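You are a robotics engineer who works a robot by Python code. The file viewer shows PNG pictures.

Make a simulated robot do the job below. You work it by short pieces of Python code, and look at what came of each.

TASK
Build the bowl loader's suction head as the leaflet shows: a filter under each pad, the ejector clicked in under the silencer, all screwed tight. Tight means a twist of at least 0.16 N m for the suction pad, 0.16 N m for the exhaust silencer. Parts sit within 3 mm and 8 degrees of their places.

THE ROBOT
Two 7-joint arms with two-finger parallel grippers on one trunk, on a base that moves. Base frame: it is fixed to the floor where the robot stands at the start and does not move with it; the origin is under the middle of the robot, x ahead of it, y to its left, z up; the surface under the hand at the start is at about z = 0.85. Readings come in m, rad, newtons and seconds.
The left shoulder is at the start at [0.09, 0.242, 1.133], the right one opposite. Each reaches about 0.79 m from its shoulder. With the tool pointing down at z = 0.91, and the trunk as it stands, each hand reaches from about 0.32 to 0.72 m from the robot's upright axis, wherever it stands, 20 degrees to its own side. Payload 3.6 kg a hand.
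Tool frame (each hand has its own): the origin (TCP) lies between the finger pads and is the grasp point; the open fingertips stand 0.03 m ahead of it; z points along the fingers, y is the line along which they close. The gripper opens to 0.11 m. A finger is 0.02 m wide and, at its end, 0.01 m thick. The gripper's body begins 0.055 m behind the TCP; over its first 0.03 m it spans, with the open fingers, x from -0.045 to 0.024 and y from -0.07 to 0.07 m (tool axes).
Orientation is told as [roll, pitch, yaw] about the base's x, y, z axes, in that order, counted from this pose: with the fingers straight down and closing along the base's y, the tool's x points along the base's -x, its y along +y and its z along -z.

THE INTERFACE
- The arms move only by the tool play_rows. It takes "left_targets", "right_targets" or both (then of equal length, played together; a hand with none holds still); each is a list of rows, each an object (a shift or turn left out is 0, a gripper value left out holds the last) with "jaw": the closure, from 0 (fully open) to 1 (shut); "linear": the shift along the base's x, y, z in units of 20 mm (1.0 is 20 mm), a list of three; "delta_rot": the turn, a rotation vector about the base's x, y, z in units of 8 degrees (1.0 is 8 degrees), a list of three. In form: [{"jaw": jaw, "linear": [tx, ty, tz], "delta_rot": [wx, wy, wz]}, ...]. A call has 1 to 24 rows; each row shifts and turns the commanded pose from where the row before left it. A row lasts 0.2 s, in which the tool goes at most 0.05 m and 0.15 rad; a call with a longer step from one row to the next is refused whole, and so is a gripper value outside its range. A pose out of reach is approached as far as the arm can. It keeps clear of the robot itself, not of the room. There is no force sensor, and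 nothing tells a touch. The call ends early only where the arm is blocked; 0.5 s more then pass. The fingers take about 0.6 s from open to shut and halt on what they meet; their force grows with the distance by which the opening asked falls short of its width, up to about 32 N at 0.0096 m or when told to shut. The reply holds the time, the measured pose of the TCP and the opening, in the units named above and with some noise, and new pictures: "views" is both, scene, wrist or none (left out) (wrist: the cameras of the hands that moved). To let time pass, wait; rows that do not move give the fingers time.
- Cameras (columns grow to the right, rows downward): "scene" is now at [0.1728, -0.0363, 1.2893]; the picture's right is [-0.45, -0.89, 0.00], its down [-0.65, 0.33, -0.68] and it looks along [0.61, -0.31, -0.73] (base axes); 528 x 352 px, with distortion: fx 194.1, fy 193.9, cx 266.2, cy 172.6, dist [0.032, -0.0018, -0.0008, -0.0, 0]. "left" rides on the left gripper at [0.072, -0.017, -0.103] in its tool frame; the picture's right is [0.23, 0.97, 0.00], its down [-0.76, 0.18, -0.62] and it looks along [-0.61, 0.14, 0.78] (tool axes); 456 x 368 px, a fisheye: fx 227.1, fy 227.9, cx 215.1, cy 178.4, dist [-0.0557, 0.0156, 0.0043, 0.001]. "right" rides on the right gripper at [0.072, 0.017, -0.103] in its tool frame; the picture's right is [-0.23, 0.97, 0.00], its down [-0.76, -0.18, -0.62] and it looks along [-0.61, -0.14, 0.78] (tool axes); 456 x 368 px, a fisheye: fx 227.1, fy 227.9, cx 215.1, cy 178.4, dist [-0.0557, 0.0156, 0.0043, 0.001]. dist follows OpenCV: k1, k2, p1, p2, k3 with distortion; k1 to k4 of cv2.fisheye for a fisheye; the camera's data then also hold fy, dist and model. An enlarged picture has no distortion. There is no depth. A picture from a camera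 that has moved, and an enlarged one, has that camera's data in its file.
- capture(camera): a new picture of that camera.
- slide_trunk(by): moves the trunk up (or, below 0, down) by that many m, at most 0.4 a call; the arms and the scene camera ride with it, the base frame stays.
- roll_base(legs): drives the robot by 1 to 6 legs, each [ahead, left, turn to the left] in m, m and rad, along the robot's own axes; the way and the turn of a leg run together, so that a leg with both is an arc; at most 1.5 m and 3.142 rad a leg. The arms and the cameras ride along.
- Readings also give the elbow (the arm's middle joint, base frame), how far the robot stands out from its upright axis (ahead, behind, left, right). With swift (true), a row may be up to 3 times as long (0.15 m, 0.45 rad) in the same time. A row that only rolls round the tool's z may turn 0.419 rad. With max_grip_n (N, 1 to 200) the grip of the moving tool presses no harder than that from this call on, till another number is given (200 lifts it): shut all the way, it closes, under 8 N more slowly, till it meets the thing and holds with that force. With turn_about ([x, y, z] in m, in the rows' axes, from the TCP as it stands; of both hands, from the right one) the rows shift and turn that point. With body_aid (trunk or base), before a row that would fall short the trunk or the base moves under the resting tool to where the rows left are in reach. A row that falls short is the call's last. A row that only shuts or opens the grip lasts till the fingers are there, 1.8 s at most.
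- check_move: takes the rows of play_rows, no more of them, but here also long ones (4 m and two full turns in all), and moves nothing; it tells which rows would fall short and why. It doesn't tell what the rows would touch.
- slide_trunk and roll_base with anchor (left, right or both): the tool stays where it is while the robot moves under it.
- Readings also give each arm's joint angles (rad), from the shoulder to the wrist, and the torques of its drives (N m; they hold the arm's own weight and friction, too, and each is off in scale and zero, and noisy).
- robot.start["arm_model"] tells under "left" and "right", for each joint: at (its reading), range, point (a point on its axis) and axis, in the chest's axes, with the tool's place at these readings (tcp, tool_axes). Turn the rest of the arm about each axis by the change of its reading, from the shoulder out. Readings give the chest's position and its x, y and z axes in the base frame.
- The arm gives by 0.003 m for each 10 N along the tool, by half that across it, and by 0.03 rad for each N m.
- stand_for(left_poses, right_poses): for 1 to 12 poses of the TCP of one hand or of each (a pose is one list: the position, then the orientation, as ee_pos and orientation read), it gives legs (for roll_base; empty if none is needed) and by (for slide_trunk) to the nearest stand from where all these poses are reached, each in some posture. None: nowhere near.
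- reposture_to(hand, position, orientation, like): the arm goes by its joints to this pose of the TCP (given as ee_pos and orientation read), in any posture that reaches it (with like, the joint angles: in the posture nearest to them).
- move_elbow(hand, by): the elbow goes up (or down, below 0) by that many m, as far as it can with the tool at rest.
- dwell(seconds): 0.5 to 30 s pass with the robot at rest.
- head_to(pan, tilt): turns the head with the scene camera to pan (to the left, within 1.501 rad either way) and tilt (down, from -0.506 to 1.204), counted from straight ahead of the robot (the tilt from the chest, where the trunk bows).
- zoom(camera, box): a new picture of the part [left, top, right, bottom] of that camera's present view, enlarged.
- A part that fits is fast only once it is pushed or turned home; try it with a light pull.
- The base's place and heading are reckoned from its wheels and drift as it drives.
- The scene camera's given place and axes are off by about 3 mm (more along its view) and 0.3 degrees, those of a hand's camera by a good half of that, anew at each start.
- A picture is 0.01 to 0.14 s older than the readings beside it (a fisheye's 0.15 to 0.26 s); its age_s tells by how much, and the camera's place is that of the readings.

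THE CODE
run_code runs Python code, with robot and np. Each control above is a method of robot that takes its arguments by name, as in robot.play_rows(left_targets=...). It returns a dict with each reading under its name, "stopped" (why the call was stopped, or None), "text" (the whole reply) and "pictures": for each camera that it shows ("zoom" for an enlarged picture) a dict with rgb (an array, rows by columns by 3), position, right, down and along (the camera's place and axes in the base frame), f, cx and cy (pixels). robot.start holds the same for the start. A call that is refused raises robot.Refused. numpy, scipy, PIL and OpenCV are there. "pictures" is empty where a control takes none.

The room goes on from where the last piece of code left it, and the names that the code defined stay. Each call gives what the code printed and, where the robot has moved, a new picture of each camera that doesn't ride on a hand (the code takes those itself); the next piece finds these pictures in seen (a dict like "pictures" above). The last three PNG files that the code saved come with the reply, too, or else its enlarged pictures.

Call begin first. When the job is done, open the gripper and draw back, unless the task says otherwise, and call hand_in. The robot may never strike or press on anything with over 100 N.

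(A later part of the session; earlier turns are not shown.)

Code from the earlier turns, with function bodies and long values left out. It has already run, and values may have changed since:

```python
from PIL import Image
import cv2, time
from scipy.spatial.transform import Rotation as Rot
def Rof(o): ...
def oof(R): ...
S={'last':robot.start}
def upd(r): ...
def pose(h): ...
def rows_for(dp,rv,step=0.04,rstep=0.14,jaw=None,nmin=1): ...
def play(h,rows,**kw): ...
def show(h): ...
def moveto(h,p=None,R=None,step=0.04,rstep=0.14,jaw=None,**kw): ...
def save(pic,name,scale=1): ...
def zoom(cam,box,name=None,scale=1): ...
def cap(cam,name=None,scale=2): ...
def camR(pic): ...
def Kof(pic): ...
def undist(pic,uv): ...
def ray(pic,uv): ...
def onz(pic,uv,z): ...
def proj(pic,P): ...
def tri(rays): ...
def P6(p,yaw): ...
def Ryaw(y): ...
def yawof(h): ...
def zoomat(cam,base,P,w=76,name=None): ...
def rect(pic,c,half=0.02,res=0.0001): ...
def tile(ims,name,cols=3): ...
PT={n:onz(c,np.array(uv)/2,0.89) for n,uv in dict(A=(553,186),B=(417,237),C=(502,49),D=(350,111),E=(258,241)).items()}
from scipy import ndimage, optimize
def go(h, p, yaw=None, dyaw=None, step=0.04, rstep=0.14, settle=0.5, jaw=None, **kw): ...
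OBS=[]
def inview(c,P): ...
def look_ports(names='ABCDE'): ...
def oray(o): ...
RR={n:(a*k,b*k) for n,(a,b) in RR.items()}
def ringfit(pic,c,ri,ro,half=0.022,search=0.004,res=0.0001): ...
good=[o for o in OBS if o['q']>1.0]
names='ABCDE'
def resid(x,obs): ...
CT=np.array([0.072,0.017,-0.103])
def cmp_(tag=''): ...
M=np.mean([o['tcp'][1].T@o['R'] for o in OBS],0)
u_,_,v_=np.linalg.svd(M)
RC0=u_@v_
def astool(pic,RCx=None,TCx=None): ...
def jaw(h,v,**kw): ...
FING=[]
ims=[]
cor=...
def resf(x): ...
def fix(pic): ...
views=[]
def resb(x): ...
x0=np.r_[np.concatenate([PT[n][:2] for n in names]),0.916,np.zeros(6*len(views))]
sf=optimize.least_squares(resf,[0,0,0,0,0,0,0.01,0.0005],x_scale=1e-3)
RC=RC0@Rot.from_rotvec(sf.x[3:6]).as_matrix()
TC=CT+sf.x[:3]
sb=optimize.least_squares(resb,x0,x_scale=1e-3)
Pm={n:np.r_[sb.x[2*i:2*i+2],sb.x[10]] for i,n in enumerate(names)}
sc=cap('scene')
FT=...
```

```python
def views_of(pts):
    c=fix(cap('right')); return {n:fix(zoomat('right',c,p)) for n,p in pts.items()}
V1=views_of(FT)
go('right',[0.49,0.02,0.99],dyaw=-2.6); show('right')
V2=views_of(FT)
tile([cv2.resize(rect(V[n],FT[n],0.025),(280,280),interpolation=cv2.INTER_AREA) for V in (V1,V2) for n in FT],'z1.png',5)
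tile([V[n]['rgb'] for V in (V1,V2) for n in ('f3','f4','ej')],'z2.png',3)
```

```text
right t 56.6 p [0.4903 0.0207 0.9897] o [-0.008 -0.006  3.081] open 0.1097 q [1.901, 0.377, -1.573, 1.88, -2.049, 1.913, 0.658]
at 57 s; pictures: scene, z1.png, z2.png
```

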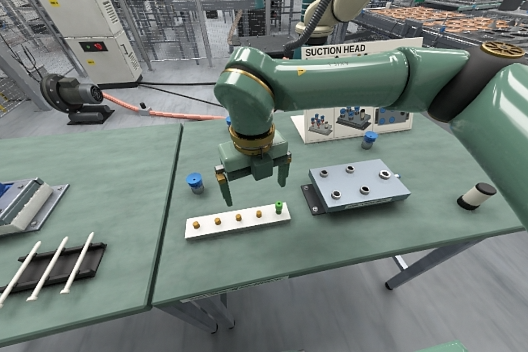

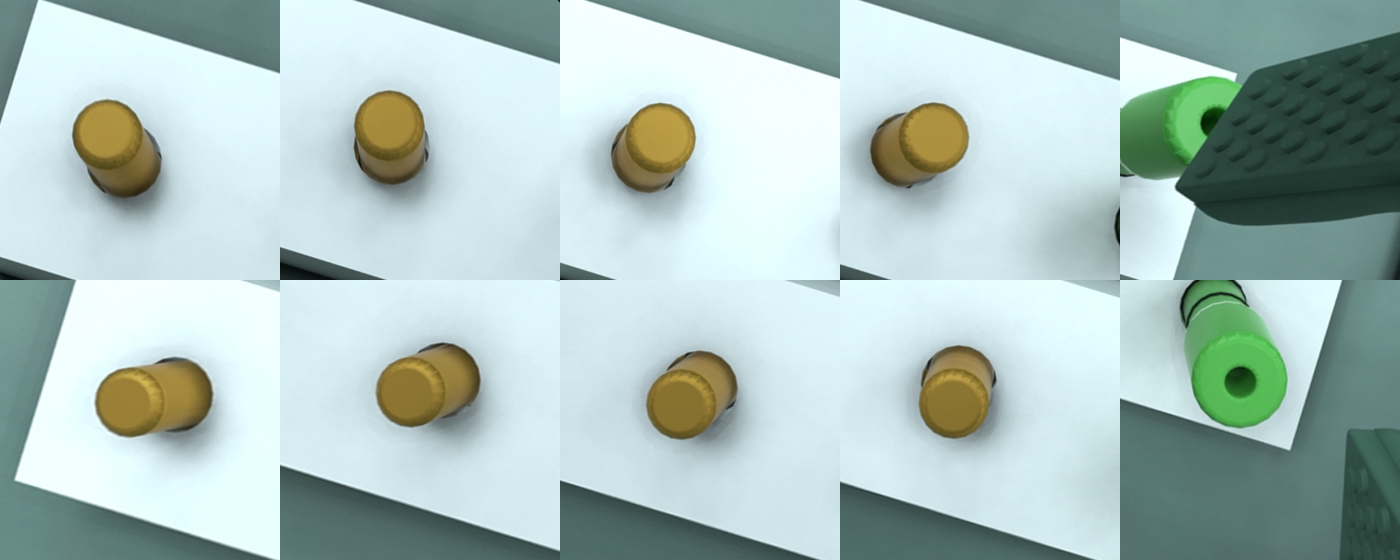

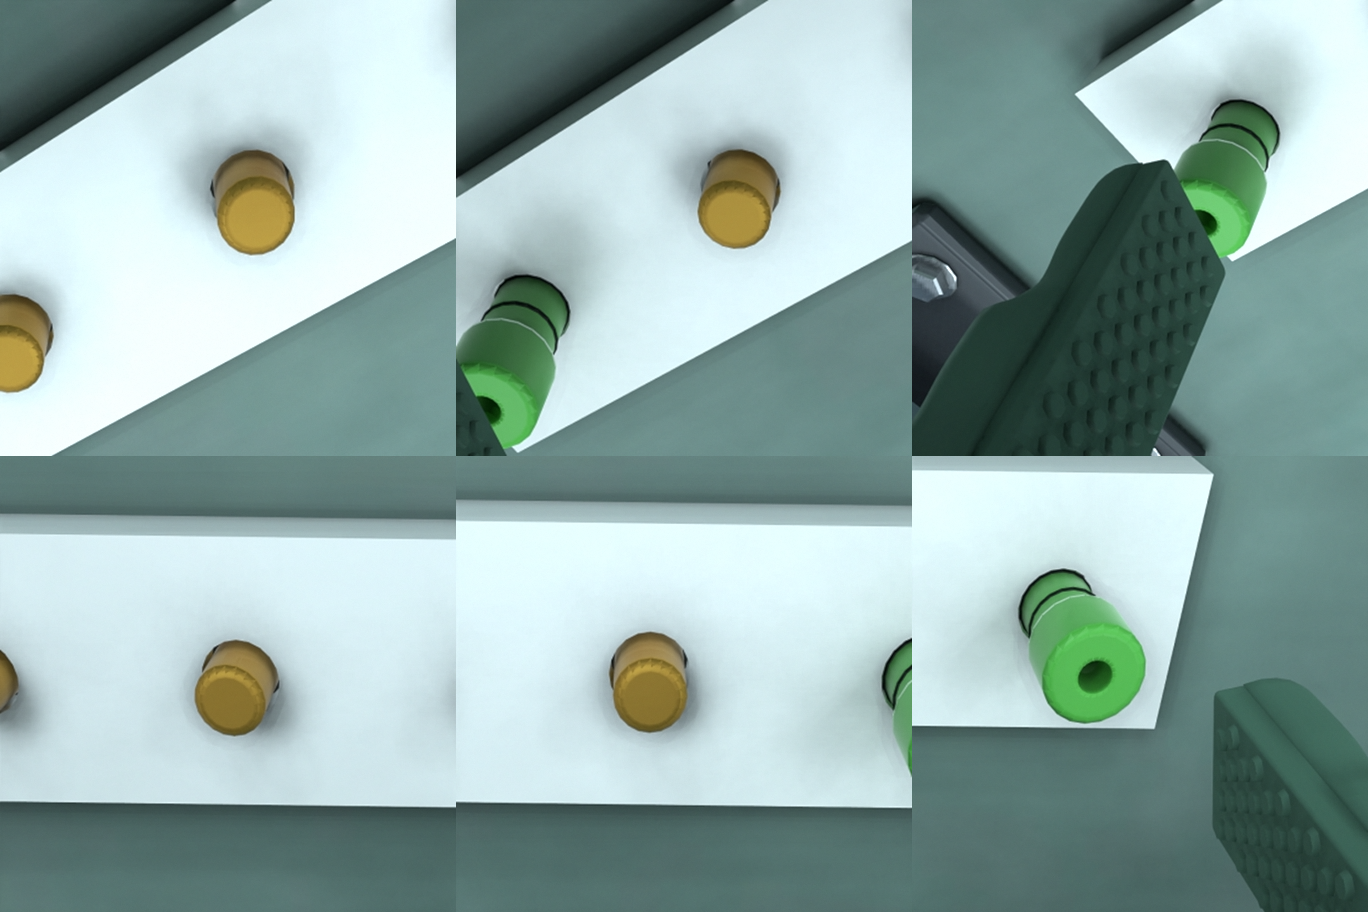

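```python
def rp(pic,c,px,half=0.025,n=280):
    res=2*half/n; P=np.array([c[0]-(px[1]-(n-1)/2)*res,c[1]-(px[0]-(n-1)/2)*res,c[2]]); d=P-pic['position']; return pic['position'],d/np.linalg.norm(d)
top={'f1':((106,133),(128,122)),'f2':((109,124),(129,112)),'f3':((101,137),(120,125)),'f4':((95,136),(114,125))}
FP={}
for n,(a,b) in top.items():
    p,e=tri([rp(V1[n],FT[n],a),rp(V2[n],FT[n],b)]); FP[n]=p; print(n,np.round(p,4),np.round(e,4))
print('hole f3',tri([rp(V1['f3'],FT['f3'],(87,157)),rp(V2['f3'],FT['f3'],(141,106))]))
print('hole f4',tri([rp(V1['f4'],FT['f4'],(65,149)),rp(V2['f4'],FT['f4'],(119,102))]))
p,e=tri([ray(V1['f4'],(486-456,411)),ray(V2['ej'],(1095-912,676-456))]); print('ej',p,e); FP['ej']=p
sc=cap('scene'); zs_=zoom('scene',[240,190,300,230],'z1.png',2)
```

```text
f1 [0.5356 0.1599 0.8797] [0.0008 0.0008]
f2 [0.521  0.1122 0.8797] [0.0006 0.0006]
f3 [0.5063 0.0644 0.8798] [0.0005 0.0005]
f4 [0.4917 0.0167 0.88  ] [0.0006 0.0006]
hole f3 (array([0.50633547, 0.06454039, 0.86599037]), [np.float64(0.0004945388228223521), np.float64(0.0004945388228223381)])
hole f4 (array([0.49183791, 0.01685043, 0.86690972]), [np.float64(0.0006829400902848612), np.float64(0.000682940090284903)])
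ej [ 0.47740745 -0.03098874  0.90352015] [np.float64(0.00041062209941489995), np.float64(0.000410622099414804)]
at 57 s; pictures: z1.png
```

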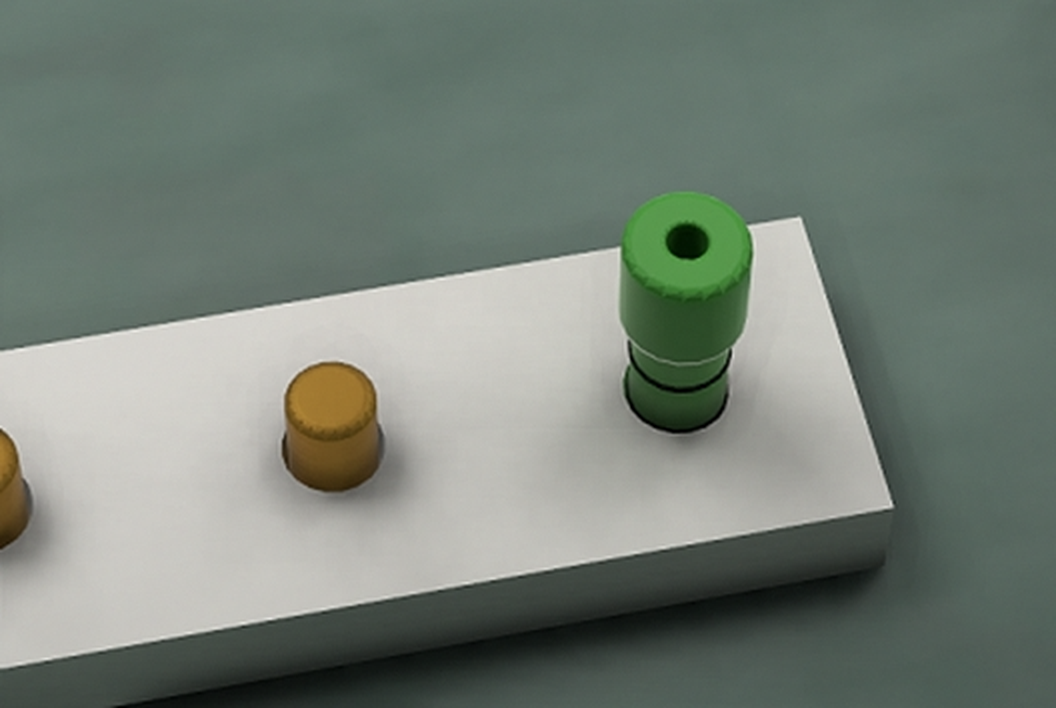

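```python
def wrap(a): return (a+np.pi)%(2*np.pi)-np.pi
CMD={}
def sync(p,yaw,like=None):
    r=upd(robot.reposture_to(hand='right',position=[float(v) for v in p],orientation=[0,0,float(wrap(yaw))],like=like or S['last']['right_joint angles']))
    CMD['p']=np.array(p,float); CMD['yaw']=yaw; return r
def mv(dp=(0,0,0),dyaw=0,step=0.04,rstep=0.14,jaw=None,settle=0.5,**kw):
    r=play('right',rows_for(dp,[0,0,dyaw],step,rstep,jaw),**kw)
    CMD['p']=CMD['p']+np.array(dp,float); CMD['yaw']+=dyaw
    bad=[l for l in r['text'].split('\n') if 'reach' in l or 'short' in l or 'block' in l]
    if bad: print('!!',bad)
    if settle: r=upd(robot.dwell(seconds=settle))
    return r
def to(p,yaw=None,**kw): return mv(np.array(p)-CMD['p'],0 if yaw is None else yaw-CMD['yaw'],**kw)
def st(tag=''):
    r=S['last']; print(tag,'t',r['t'],'cmd',np.round(CMD['p'],4),round(wrap(CMD['yaw']),3),'| err mm',np.round((np.array(r['right_ee_pos'])-CMD['p'])*1000,1),'o',r['right_orientation'],'open',r['right_opening'],'q7',r['right_joint angles'][6],'tq',r['right_joint torques'])
sync([0.49,0.02,0.99],-3.2); st()
YF=-1.87
to([FP['f4'][0],FP['f4'][1],0.97],YF,jaw=0.64); st()
to([FP['f4'][0],FP['f4'][1],0.925]); st()
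c=fix(cap('right','r.png')); z=fix(zoomat('right',c,FP['f4'])); save(z,'z1.png',2)
Image.fromarray(rect(z,FP['f4'],0.015,0.00005)).save('z2.png')
```

```text
t 57.2 cmd [0.49 0.02 0.99] 3.083 | err mm [-0.1  0.6  1.2] o [0.005, -0.002, 3.083] open 0.1097 q7 0.663 tq [15.1, -0.09, 6.16, -0.92, -0.09, 0.06, -0.02]
 t 60.1 cmd [0.4917 0.0167 0.97  ] -1.87 | err mm [0.2 0.8 0.3] o [-0.003, 0.001, -1.868] open 0.0401 q7 -0.604 tq [14.72, 0.68, 6.55, -1.33, 0.0, 0.06, 0.01]
 t 61.4 cmd [0.4917 0.0167 0.925 ] -1.87 | err mm [ 1.3  1.4 -0.5] o [-0.003, 0.001, -1.868] open 0.0401 q7 -0.555 tq [15.16, 0.39, 6.6, -0.89, 0.03, 0.04, -0.03]
at 61 s; pictures: scene, r.png, z1.png, z2.png
```

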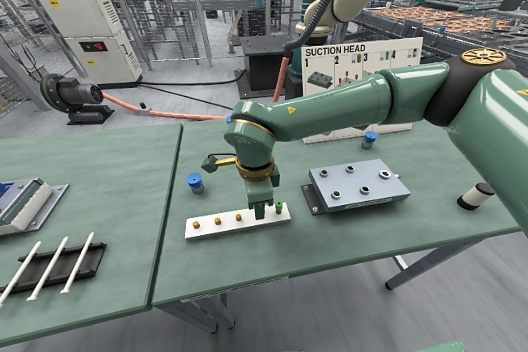

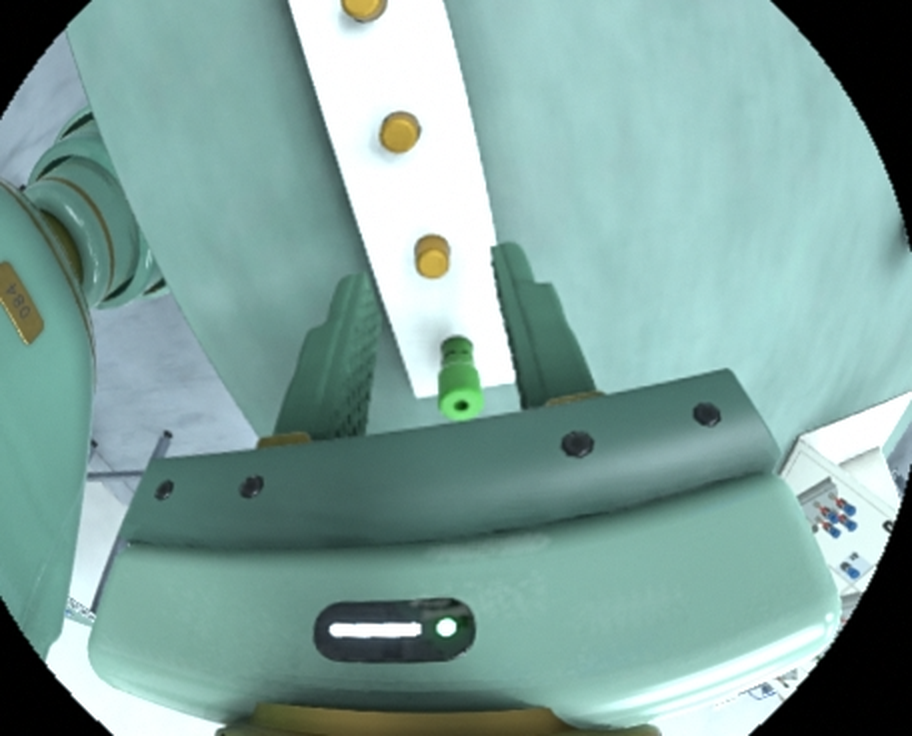

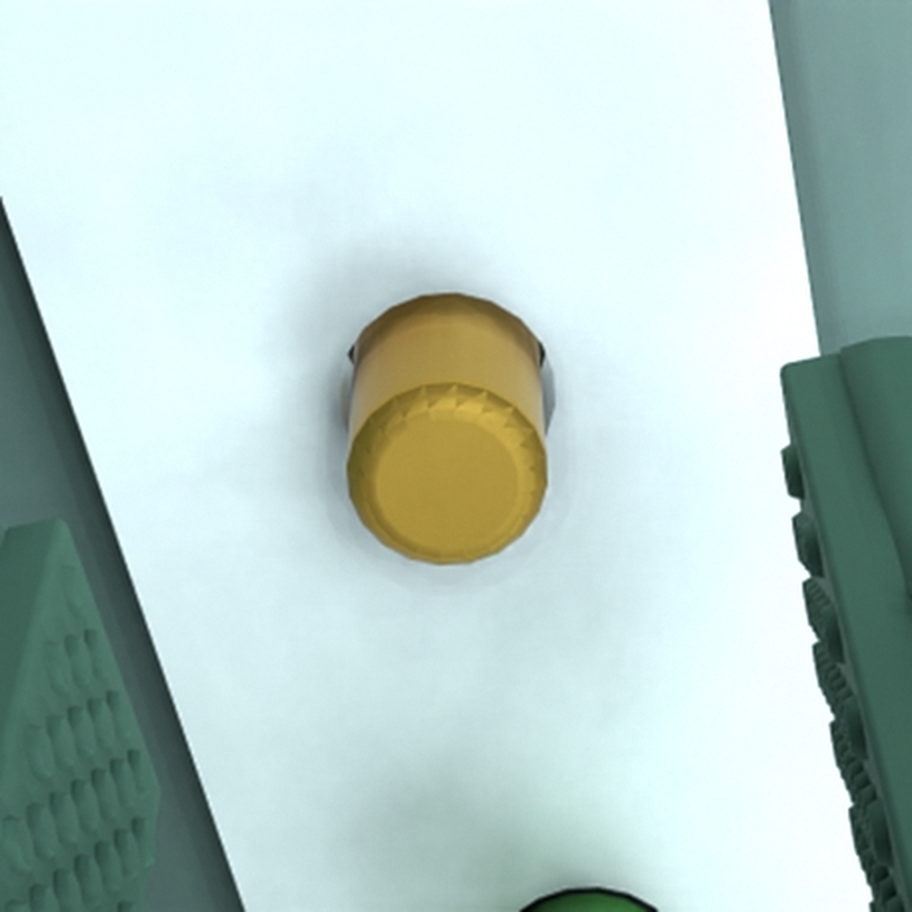

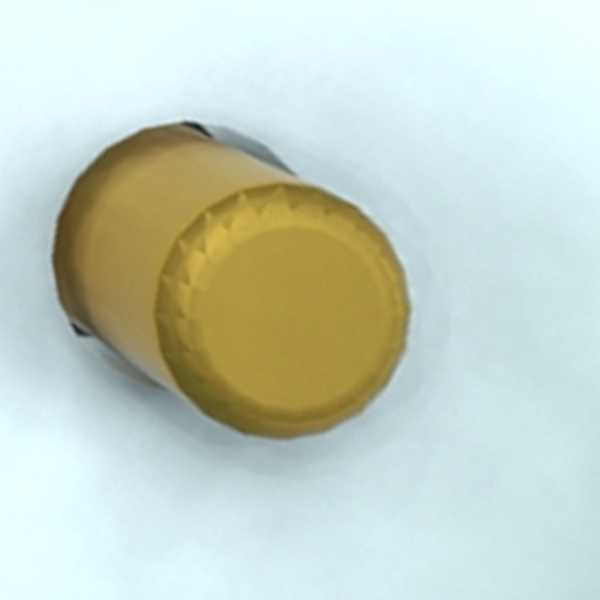

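```python
def cmask(im,col):
    f=im.astype(float)+4; R_,G_,B_=f[...,0],f[...,1],f[...,2]
    if col=='orange': return (R_-B_)/(R_+B_)>0.12
    if col=='green': return ((G_-B_)/(G_+B_)>0.17)&((G_-R_)/(G_+R_)>0.15)
    if col=='blue': return ((B_-R_)/(B_+R_)>0.33)&(B_>G_*1.12)
def discfit(pic,c,col,r0,half=0.015,res=0.00005,arc=85,near=False):
    im=rect(pic,c,half,res); n=im.shape[0]; m=(n-1)/2
    mk=cmask(cv2.GaussianBlur(im,(0,0),1),col).astype(np.uint8)
    mk=cv2.morphologyEx(mk,cv2.MORPH_OPEN,np.ones((5,5)))
    cs,_=cv2.findContours(mk,cv2.RETR_EXTERNAL,cv2.CHAIN_APPROX_NONE); ct=max(cs,key=cv2.contourArea)[:,0,:].astype(float)
    W=np.stack([c[0]-(ct[:,1]-m)*res,c[1]-(ct[:,0]-m)*res],1)
    d=(np.array(c)-pic['position'])[:2]; d/=np.linalg.norm(d)
    if near: d=-d
    ce=W[np.argmax(W@d)]-d*r0; r=r0
    for it in range(4):
        v=W-ce; sel=(v@d)/np.linalg.norm(v,axis=1)>np.cos(np.radians(arc))
        o=optimize.least_squares(lambda x:(np.linalg.norm(W[sel]-x[:2],axis=1)-x[2])*1e4,[*ce,r],loss='cauchy',x_scale=1e-4); ce,r=o.x[:2],o.x[2]
    cv2.circle(im,(int((m-(ce[1]-c[1])/res)*16),int((m-(ce[0]-c[0])/res)*16)),int(r/res*16),(255,0,0),1,cv2.LINE_AA,4)
    return np.r_[ce,c[2]],r,np.median(np.abs(o.fun))/10,im
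def intool(pic,P): return pic['Rt'].T@(np.array(P)-pic['pt'])
def see_top(P,col,r0,name=None,**kw):
    c=fix(cap('right')); z=fix(zoomat('right',c,P)); Q,r,e,im=discfit(z,P,col,r0,**kw)
    if name: Image.fromarray(im).save(name)
    print('  rim',np.round(Q,4),'r',round(r*1000,2),'res',round(e,3),'in tool mm',np.round(intool(z,Q)*1000,2)); return Q,r,z
rim=FP['f4']-[0,0,0.0015]
Q,r_,z=see_top(rim,'orange',0.0064)
d=Q-z['pt']; d[2]=0
mv(d+[0,0,-0.012],step=0.01); st()
Q,r_,z=see_top(rim,'orange',0.0064)
d=Q-z['pt']; d[2]=0
mv(d+[0,0,-0.012],step=0.006); st()
Q,r_,z=see_top(rim,'orange',0.0064,'z1.png')
sc=fix_sc=cap('scene'); zz=zoom('scene',[232,190,292,230],'z2.png',2)
```

```text
rim [0.4908 0.0169 0.8785] r 6.38 res 0.026 in tool mm [-1.55 -0.67 47.97]
 t 62.5 cmd [0.4906 0.0154 0.913 ] -1.87 | err mm [ 0.3  1.7 -0.2] o [-0.003, 0.001, -1.868] open 0.0401 q7 -0.545 tq [14.71, -0.57, 6.77, -0.74, 0.0, -0.01, -0.09]
  rim [0.4918 0.0198 0.8785] r 6.31 res 0.026 in tool mm [ 1.04  0.45 35.11]
 t 64.1 cmd [0.4913 0.0163 0.901 ] -1.87 | err mm [-0.2  0.6 -1.5] o [-0.003, 0.001, -1.868] open 0.0401 q7 -0.532 tq [15.28, 0.0, 6.4, -0.54, -0.01, 0.02, -0.04]
  rim [0.4918 0.0175 0.8785] r 6.38 res 0.029 in tool mm [-0.37  0.15 24.17]
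at 64 s; pictures: scene, z1.png, z2.png
```

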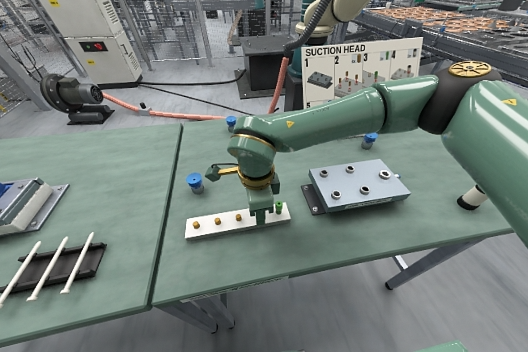

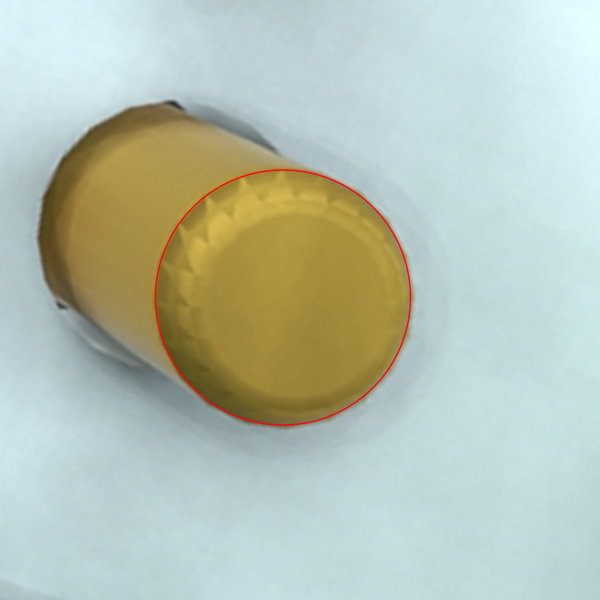

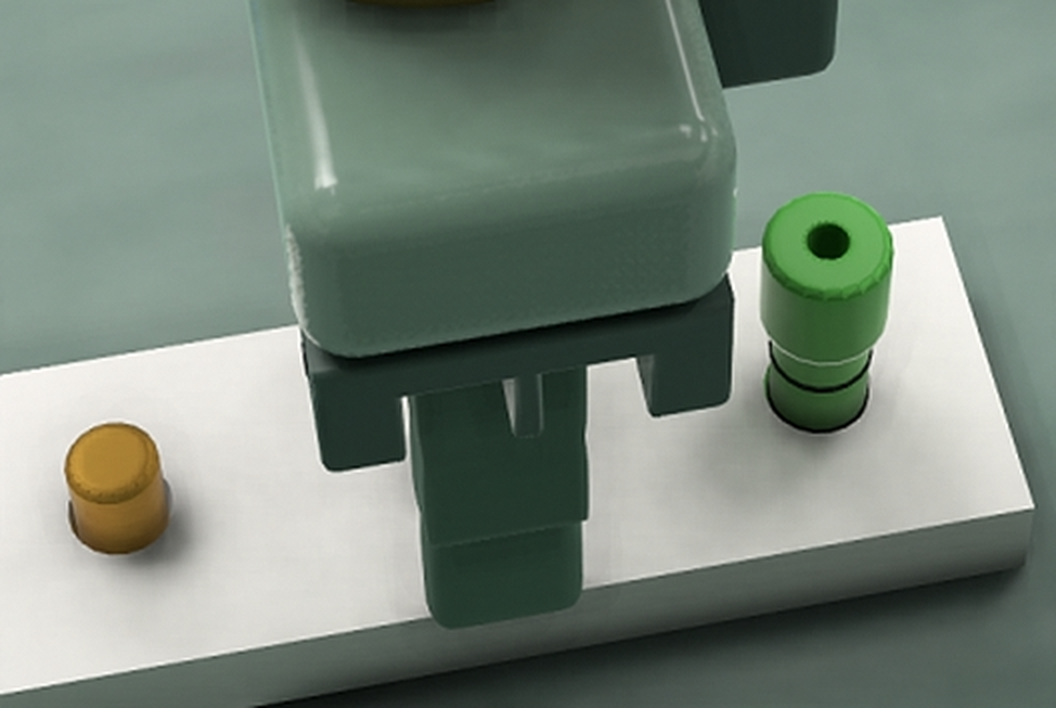

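```python
def see_top(P,col,r0,name=None,**kw):
    c=fix(cap('right')); z=fix(zoomat('right',c,P)); Q,r,e,im=discfit(z,P,col,r0,**kw)
    if name: Image.fromarray(im).save(name)
    Qs=z['position']+(Q-z['position'])*r0/r
    print('  rim',np.round(Q,4),'r',round(r*1000,2),'res',round(e,3),'in tool mm',np.round(intool(z,Q)*1000,2),'scaled',np.round(intool(z,Qs)*1000,2)); return Q,Qs,z
def held_top(zt,col,r0,name=None,**kw):
    c=fix(cap('right')); P=c['pt']+c['Rt']@np.array([0,0,zt]); return see_top(P,col,r0,name,**kw)
RF=0.00633
mv([0,0,-0.0015]); 
r=jaw('right',1.0,max_grip_n=22); r=upd(robot.dwell(seconds=0.5)); st('gripped')
held_top(0.021,'orange',RF)
mv([0,0,0.024],step=0.004); st()
mv([0,0,0.02],step=0.01); st()
Q,Qs,z=held_top(0.021,'orange',RF); save(z,'z1.png',2)
zz=zoom('scene',[232,185,292,225],'z2.png',2)
```

```text
gripped t 67.0 cmd [0.4913 0.0163 0.8995] -1.87 | err mm [ 1.   0.5 -0.1] o [0.001, 0.002, -1.869] open 0.0118 q7 -0.531 tq [15.11, 0.07, 6.65, -0.45, -0.01, 0.03, -0.02]
  rim [0.4919 0.0179 0.8797] r 6.07 res 0.057 in tool mm [2.6e-01 1.0e-02 2.1e+01] scaled [-2.9  -0.68 26.37]
 t 69.0 cmd [0.4913 0.0163 0.9235] -1.87 | err mm [ 0.7 -0.4  0.4] o [0.001, 0.002, -1.87] open 0.0118 q7 -0.55 tq [14.88, 0.1, 6.68, -0.98, 0.01, 0.05, -0.03]
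 t 70.4 cmd [0.4913 0.0163 0.9435] -1.87 | err mm [ 0.2 -0.8 -0.8] o [0.001, 0.002, -1.87] open 0.0118 q7 -0.572 tq [14.8, 0.62, 7.12, -0.84, -0.01, -0.02, -0.04]
  rim [0.4925 0.0176 0.9241] r 6.17 res 0.053 in tool mm [3.6e-01 1.0e-02 2.1e+01] scaled [-1.52 -0.4  24.2 ]
at 70 s; pictures: scene, z1.png, z2.png
```

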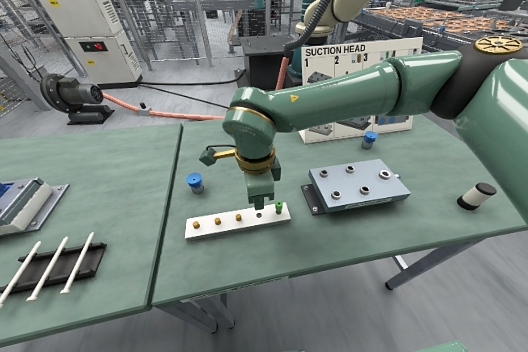

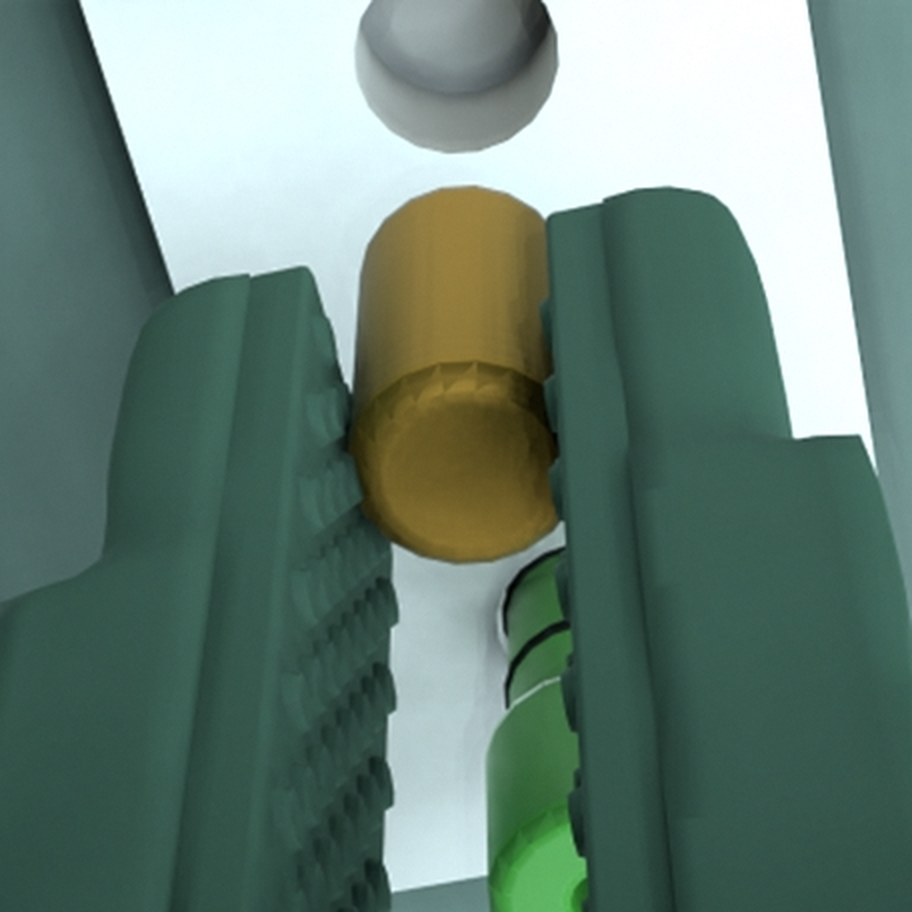

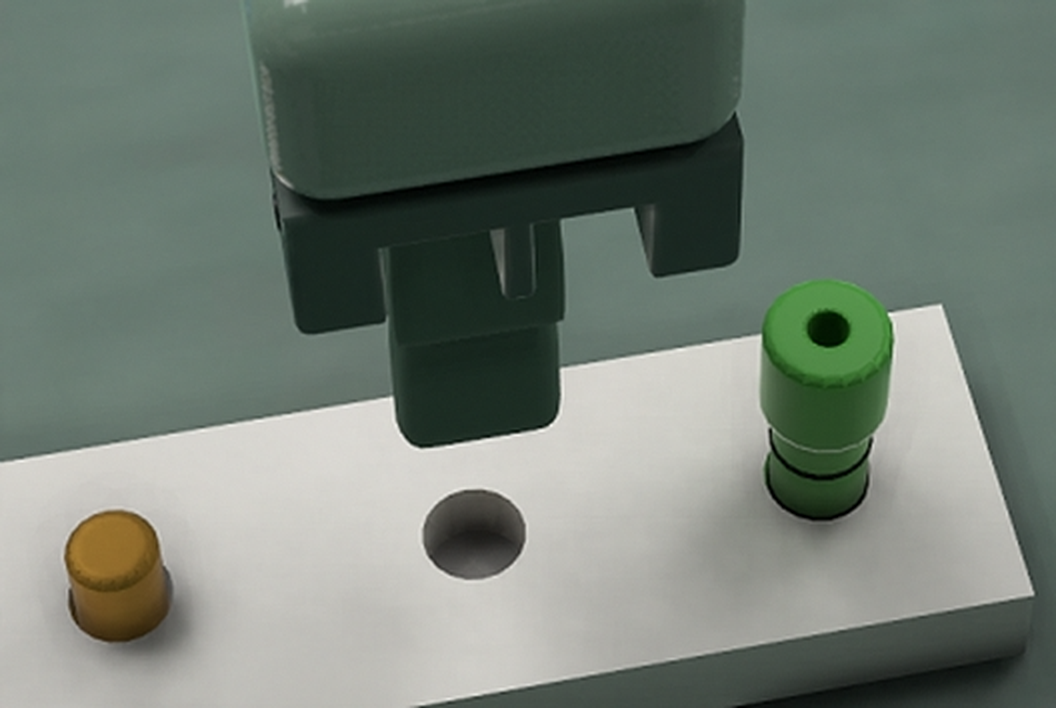

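```python
def circ(c,r,n=60):
    a=np.linspace(0,2*np.pi,n); return np.array(c)+np.stack([r*np.cos(a),r*np.sin(a),0*a],1)
def draw(im,pic,pts,col=(255,0,0),s=1):
    uv=(proj(pic,pts)+0.5)*s-0.5; cv2.polylines(im,[np.round(uv*16).astype(np.int32)],False,col,1,cv2.LINE_AA,4)
def big(pic,s=2): return cv2.resize(pic['rgb'],None,fx=s,fy=s,interpolation=cv2.INTER_CUBIC)
def end_fit(z,zt,col,r0,near,arc=55):
    # fixed-radius fit of a rim of the held part, in the tool frame, on the plane z=zt
    zt_=astool(z); half=0.016; res=0.00005; c=np.array([0,0,zt]); im=rect(zt_,c,half,res); m=(im.shape[0]-1)/2
    mk=cmask(cv2.GaussianBlur(im,(0,0),1),col).astype(np.uint8); mk=cv2.morphologyEx(mk,cv2.MORPH_OPEN,np.ones((5,5)))
    cs,_=cv2.findContours(mk,cv2.RETR_EXTERNAL,cv2.CHAIN_APPROX_NONE); ct=max(cs,key=cv2.contourArea)[:,0,:].astype(float)
    W=np.stack([-(ct[:,1]-m)*res,-(ct[:,0]-m)*res],1); d=np.array([1.,0])*(1 if near else -1)
    ce=W[np.argmax(W@d)]-d*r0
    for it in range(3):
        v=W-ce; sel=(v@d)/np.linalg.norm(v,axis=1)>np.cos(np.radians(arc))
        o=optimize.least_squares(lambda x:(np.linalg.norm(W[sel]-x[:2],axis=1)-r0)*1e4,ce,loss='cauchy',x_scale=1e-4); ce=o.x
    return np.r_[ce,zt]
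print('top',end_fit(z,0.021,'orange',RF,False,45)*1000)
for zt in (0.042,0.044,0.046,0.048): print(end_fit(z,zt,'orange',RF,True,45)*1000)
to([CMD['p'][0],CMD['p'][1],0.99]); to([Pm['B'][0],Pm['B'][1],0.99]); st()
to([Pm['B'][0],Pm['B'][1],0.975],step=0.01); st()
c=fix(cap('right','r.png'))
z=fix(zoomat('right',c,Pm['B']+[0,0,0.008])); save(z,'z1.png',2)
```

```text
top [ 0.54871914  0.07173658 21.        ]
[ 0.48308355  0.19029531 42.        ]
[-4.22367196e-01 -2.80635039e-02  4.40000000e+01]
[-1.32696741 -0.24540766 46.        ]
[-2.23317394 -0.46544183 48.        ]
 t 74.1 cmd [ 0.4782 -0.2556  0.99  ] -1.87 | err mm [-0.3  0.  -2. ] o [0.001, 0.002, -1.869] open 0.0118 q7 -1.367 tq [13.93, -3.19, 7.16, -1.28, 0.03, -0.02, -0.01]
 t 75.4 cmd [ 0.4782 -0.2556  0.975 ] -1.87 | err mm [ 0.5 -0.1 -0.2] o [0.001, 0.002, -1.87] open 0.0118 q7 -1.344 tq [13.71, -2.81, 6.67, -1.66, 0.03, 0.05, -0.04]
at 75 s; pictures: scene, r.png, z1.png
```

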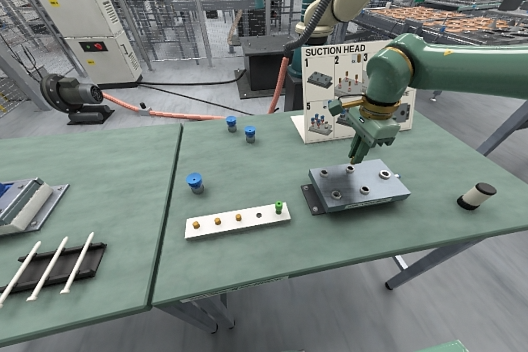

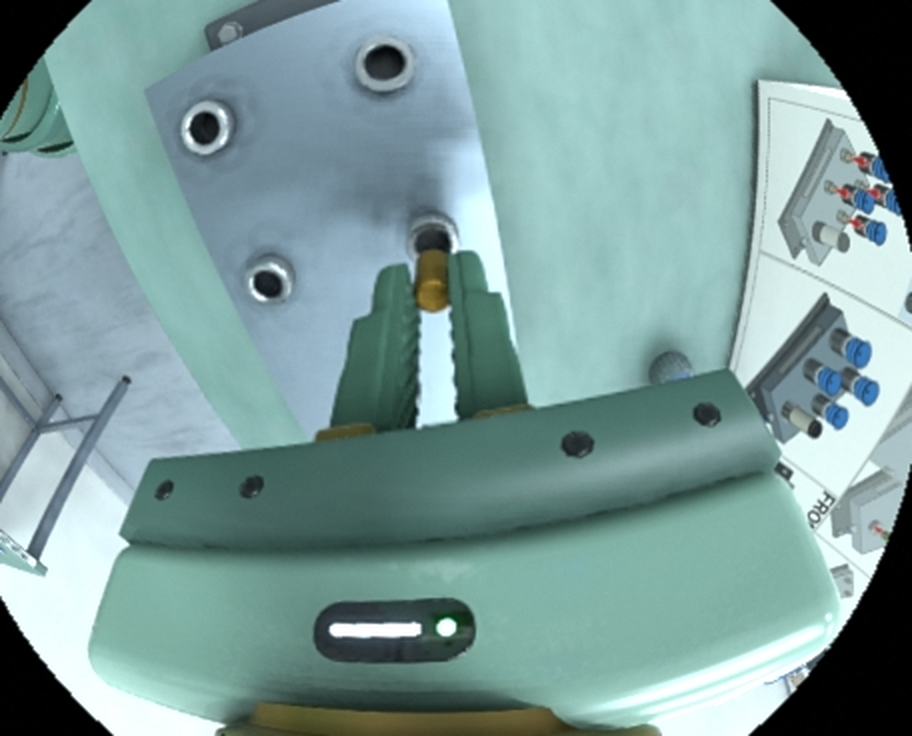

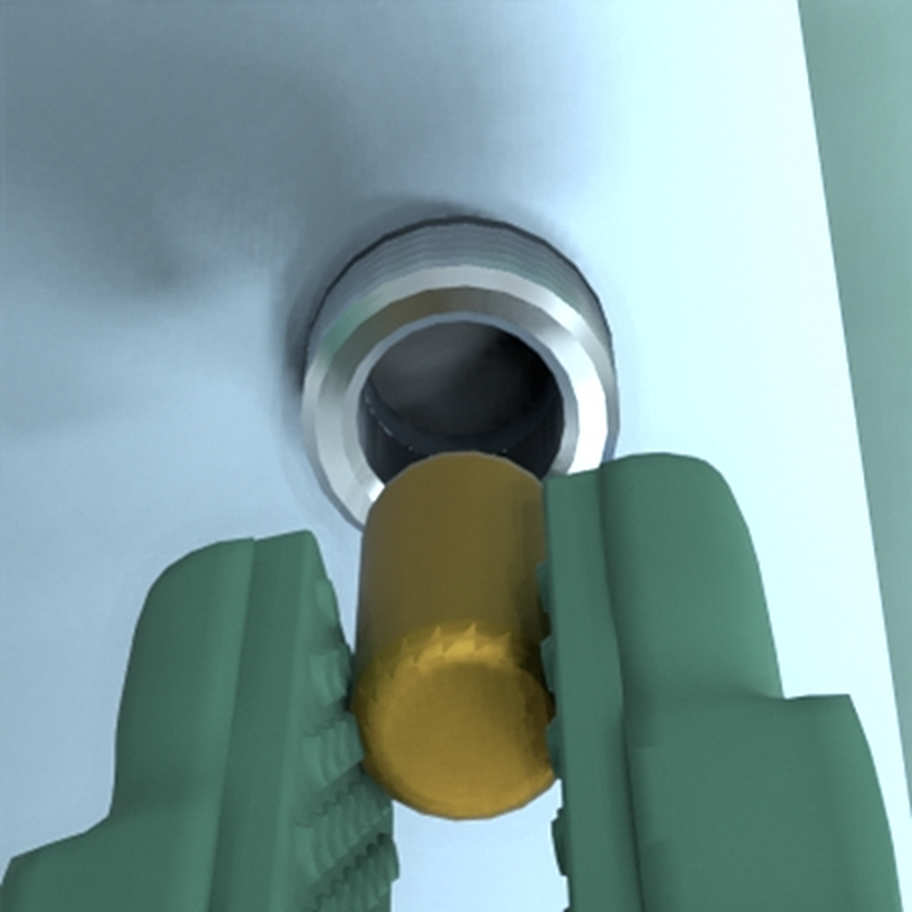

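```python
def localize(ns,name='loc.png',verbose=True,qmin=0.75,search=0.004):
    c=fix(cap('right')); obs=[]; ims=[]
    for n in ns:
        uv=proj(c,Pm[n])[0]
        if not(15<uv[1]<195 and np.hypot(uv[0]-215,uv[1]-178)<205): continue
        z=fix(zoomat('right',c,Pm[n])); P,s,q,im=ringfit(z,Pm[n],*RR[n],half=0.018,search=search)
        ims.append(cv2.resize(im,(270,270),interpolation=cv2.INTER_AREA))
        if q>qmin and abs(s-1)<0.03: obs.append((n,z['Rt'].T@(P-z['position'])/s,q))
        else: print('  skip',n,round(s,3),round(q,2))
    if name and ims: tile(ims,name,5)
    def res(x):
        Rt=Rot.from_rotvec(x[3:]).as_matrix()@c['Rt']; pt=c['pt']+x[:3]; out=[]
        for n,v,q in obs:
            w=Rt.T@(Pm[n]-pt)-TC; a=v/np.linalg.norm(v)
            out+=list((w-a*(w@a))/0.00008)+[(w@a-np.linalg.norm(v))/0.0008]
        return np.r_[out,x[:3]/0.003,x[3:]/0.0025]
    o=optimize.least_squares(res,np.zeros(6),x_scale=1e-3,loss='soft_l1',f_scale=2)
    Rt=Rot.from_rotvec(o.x[3:]).as_matrix()@c['Rt']; pt=c['pt']+o.x[:3]
    if verbose: print('  loc',[(n,round(q,2)) for n,v,q in obs],'pt',np.round(pt,4),'o',np.round(oof(Rt),4),'cost',round(o.cost,1),'pt-cmd',np.round((pt-CMD['p'])*1000,1))
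    return pt,Rt,c
def align(n,tip,ns,clear,tol=0.0003,iters=3):
    # bring the tool-frame point tip over port n, 'clear' above its top
    for i in range(iters+1):
        pt,Rt,c=localize(ns); e=Pm[n]+[0,0,clear]-(pt+Rt@np.array(tip)); print('  err mm',np.round(e*1000,2))
        if (np.linalg.norm(e[:2])<tol and abs(e[2])<0.001) or i==iters: break
        mv(e,step=0.005)
    return e,pt,Rt
TIP=[0.0004,0.0001,0.0435]
e,pt,Rt=align('B',TIP,'ABCD',0.006)
c=fix(cap('right')); z=fix(zoomat('right',c,Pm['B']+[0,0,0.008])); save(z,'z1.png',2)
```

```text
loc [('A', np.float64(1.1)), ('B', np.float64(1.13)), ('C', np.float64(1.41)), ('D', np.float64(1.2))] pt [ 0.4782 -0.2556  0.9754] o [ 2.900e-03  9.000e-04 -1.868e+00] cost 1.2 pt-cmd [0.1 0.1 0.4]
  err mm [ -0.41  -0.42 -11.8 ]
  loc [('A', np.float64(1.0)), ('B', np.float64(0.88)), ('C', np.float64(1.46)), ('D', np.float64(1.18))] pt [ 0.4777 -0.2554  0.9637] o [ 1.8000e-03  4.0000e-04 -1.8679e+00] cost 0.8 pt-cmd [-0.   0.6  0.5]
  err mm [ 0.14 -0.54 -0.02]
  loc [('A', np.float64(1.11)), ('B', np.float64(0.9)), ('C', np.float64(1.45)), ('D', np.float64(1.21))] pt [ 0.4778 -0.2555  0.9637] o [ 1.300e-03  5.000e-04 -1.868e+00] cost 1.3 pt-cmd [-0.1  1.1  0.5]
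  err mm [ 0.09 -0.46 -0.05]
  loc [('A', np.float64(1.1)), ('B', np.float64(0.89)), ('C', np.float64(1.47)), ('D', np.float64(1.27))] pt [ 0.4778 -0.2566  0.9631] o [ 1.5000e-03  4.0000e-04 -1.8685e+00] cost 0.5 pt-cmd [-0.3  0.5 -0.1]
  err mm [0.15 0.59 0.58]
at 79 s; pictures: scene, loc.png, z1.png
```

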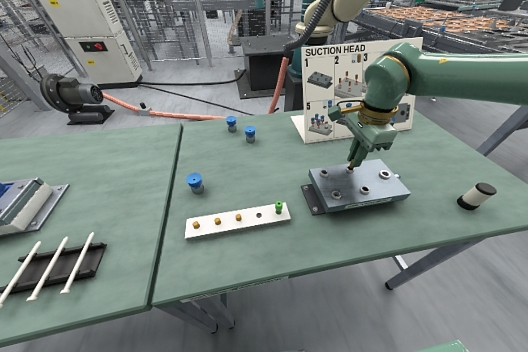

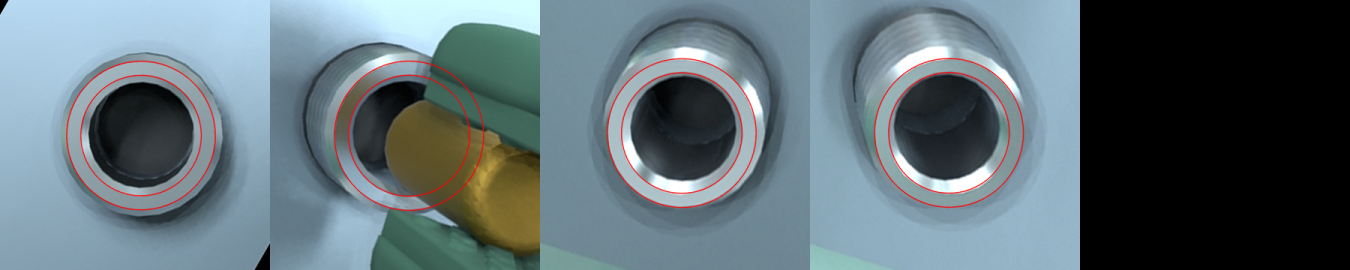

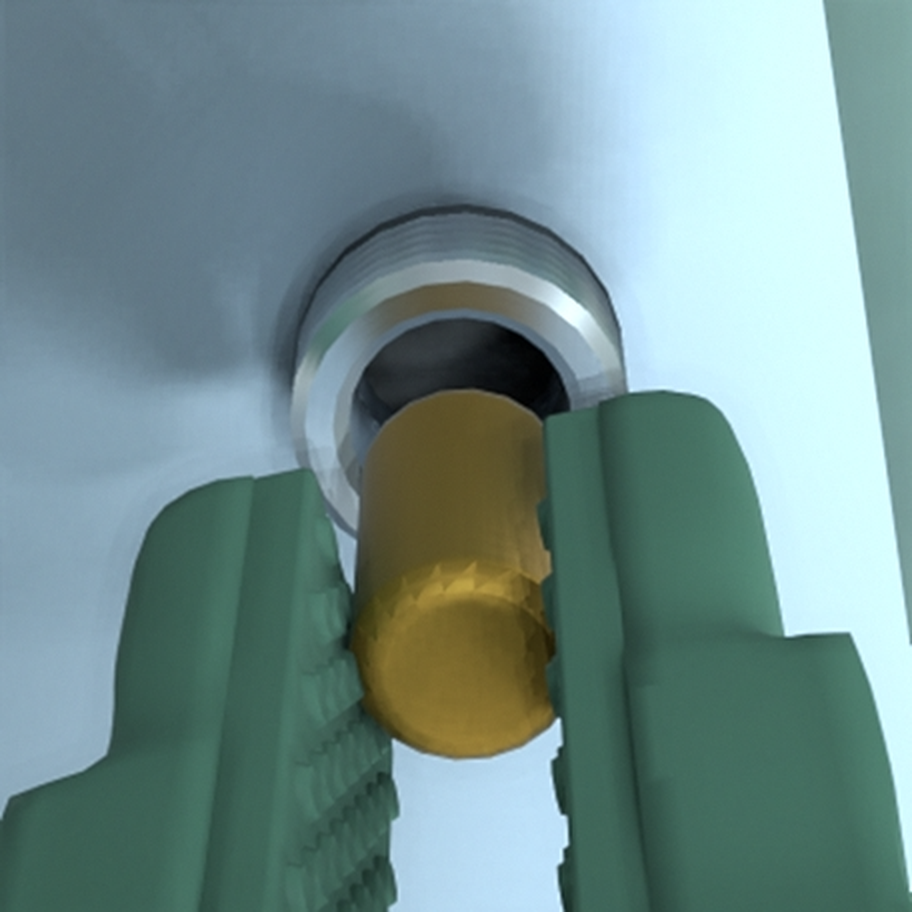

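```python
def check_held(col,r0,zt,zb=None,name=None):
    c=cap('right'); z=fix(zoomat('right',astool(c),[0,0,(zt+(zb or zt))/2]))
    t=end_fit(z,zt,col,r0,False,45); print('  held top',np.round(t*1000,2))
    if name: save(z,name,2)
    return t,z
for dz,dxy in [(-0.004,[0,0.0003]),(-0.005,[0,0]),(-0.004,[0,0]),(-0.003,[0,0])]:
    mv([*dxy,dz],step=0.002); pt,Rt,c=localize('ACD'); print('  tip-port mm',np.round((pt+Rt@np.array(TIP)-Pm['B'])*1000,2)); t,z=check_held('orange',RF,0.021,0.042,'z1.png'); st()
sc=cap('scene'); save(zoomat('scene',sc,Pm['B'],w=60),'z2.png',2)
```

```text
loc [('A', np.float64(1.15)), ('C', np.float64(1.48)), ('D', np.float64(1.19))] pt [ 0.4775 -0.2559  0.9598] o [ 1.7000e-03 -6.0000e-04 -1.8683e+00] cost 0.4 pt-cmd [-0.5  0.8  0.7]
  tip-port mm [-0.4   0.    2.13]
  held top [ 0.57  0.07 21.  ]
 t 80.2 cmd [ 0.478  -0.2567  0.9591] -1.87 | err mm [-1.3  0.5  1.3] o [0.001, 0.002, -1.87] open 0.0118 q7 -1.325 tq [13.7, -2.43, 6.89, -1.39, 0.04, 0.06, -0.03]
  loc [('A', np.float64(1.03)), ('C', np.float64(1.52)), ('D', np.float64(1.22))] pt [ 0.4775 -0.2556  0.9545] o [ 1.8000e-03 -0.0000e+00 -1.8684e+00] cost 1.0 pt-cmd [-0.5  1.2  0.4]
  tip-port mm [-0.37  0.36 -3.12]
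  held top [ 0.58  0.07 21.  ]
 t 81.5 cmd [ 0.478  -0.2567  0.9541] -1.87 | err mm [-0.2  0.2  0.4] o [0.001, 0.002, -1.87] open 0.0118 q7 -1.316 tq [13.87, -2.09, 6.96, -1.1, 0.04, 0.07, -0.01]
  loc [('A', np.float64(1.07)), ('C', np.float64(1.57)), ('D', np.float64(1.22))] pt [ 0.4778 -0.2556  0.9505] o [ 3.4000e-03 -4.0000e-04 -1.8685e+00] cost 1.1 pt-cmd [-0.2  1.1  0.3]
  tip-port mm [-0.05  0.31 -7.19]
  held top [ 0.57  0.07 21.  ]
 t 82.9 cmd [ 0.478  -0.2567  0.9501] -1.87 | err mm [-0.2  0.5 -0.7] o [0.001, 0.002, -1.87] open 0.0118 q7 -1.311 tq [13.58, -1.91, 6.82, -1.06, 0.01, -0.01, -0.02]
  loc [('A', np.float64(1.07)), ('C', np.float64(1.55)), ('D', np.float64(1.24))] pt [ 0.4779 -0.2555  0.9476] o [ 1.000e-03 -9.000e-04 -1.868e+00] cost 1.6 pt-cmd [-0.1  1.3  0.4]
  tip-port mm [ -0.     0.45 -10.08]
  held top [ 0.57  0.07 21.  ]
 t 84.0 cmd [ 0.478  -0.2567  0.9471] -1.87 | err mm [-0.5  0.1 -0.2] o [0.001, 0.002, -1.869] open 0.0118 q7 -1.307 tq [14.03, -1.89, 6.86, -1.04, 0.06, 0.06, 0.01]
at 84 s; pictures: scene, loc.png, z1.png, z2.png
```

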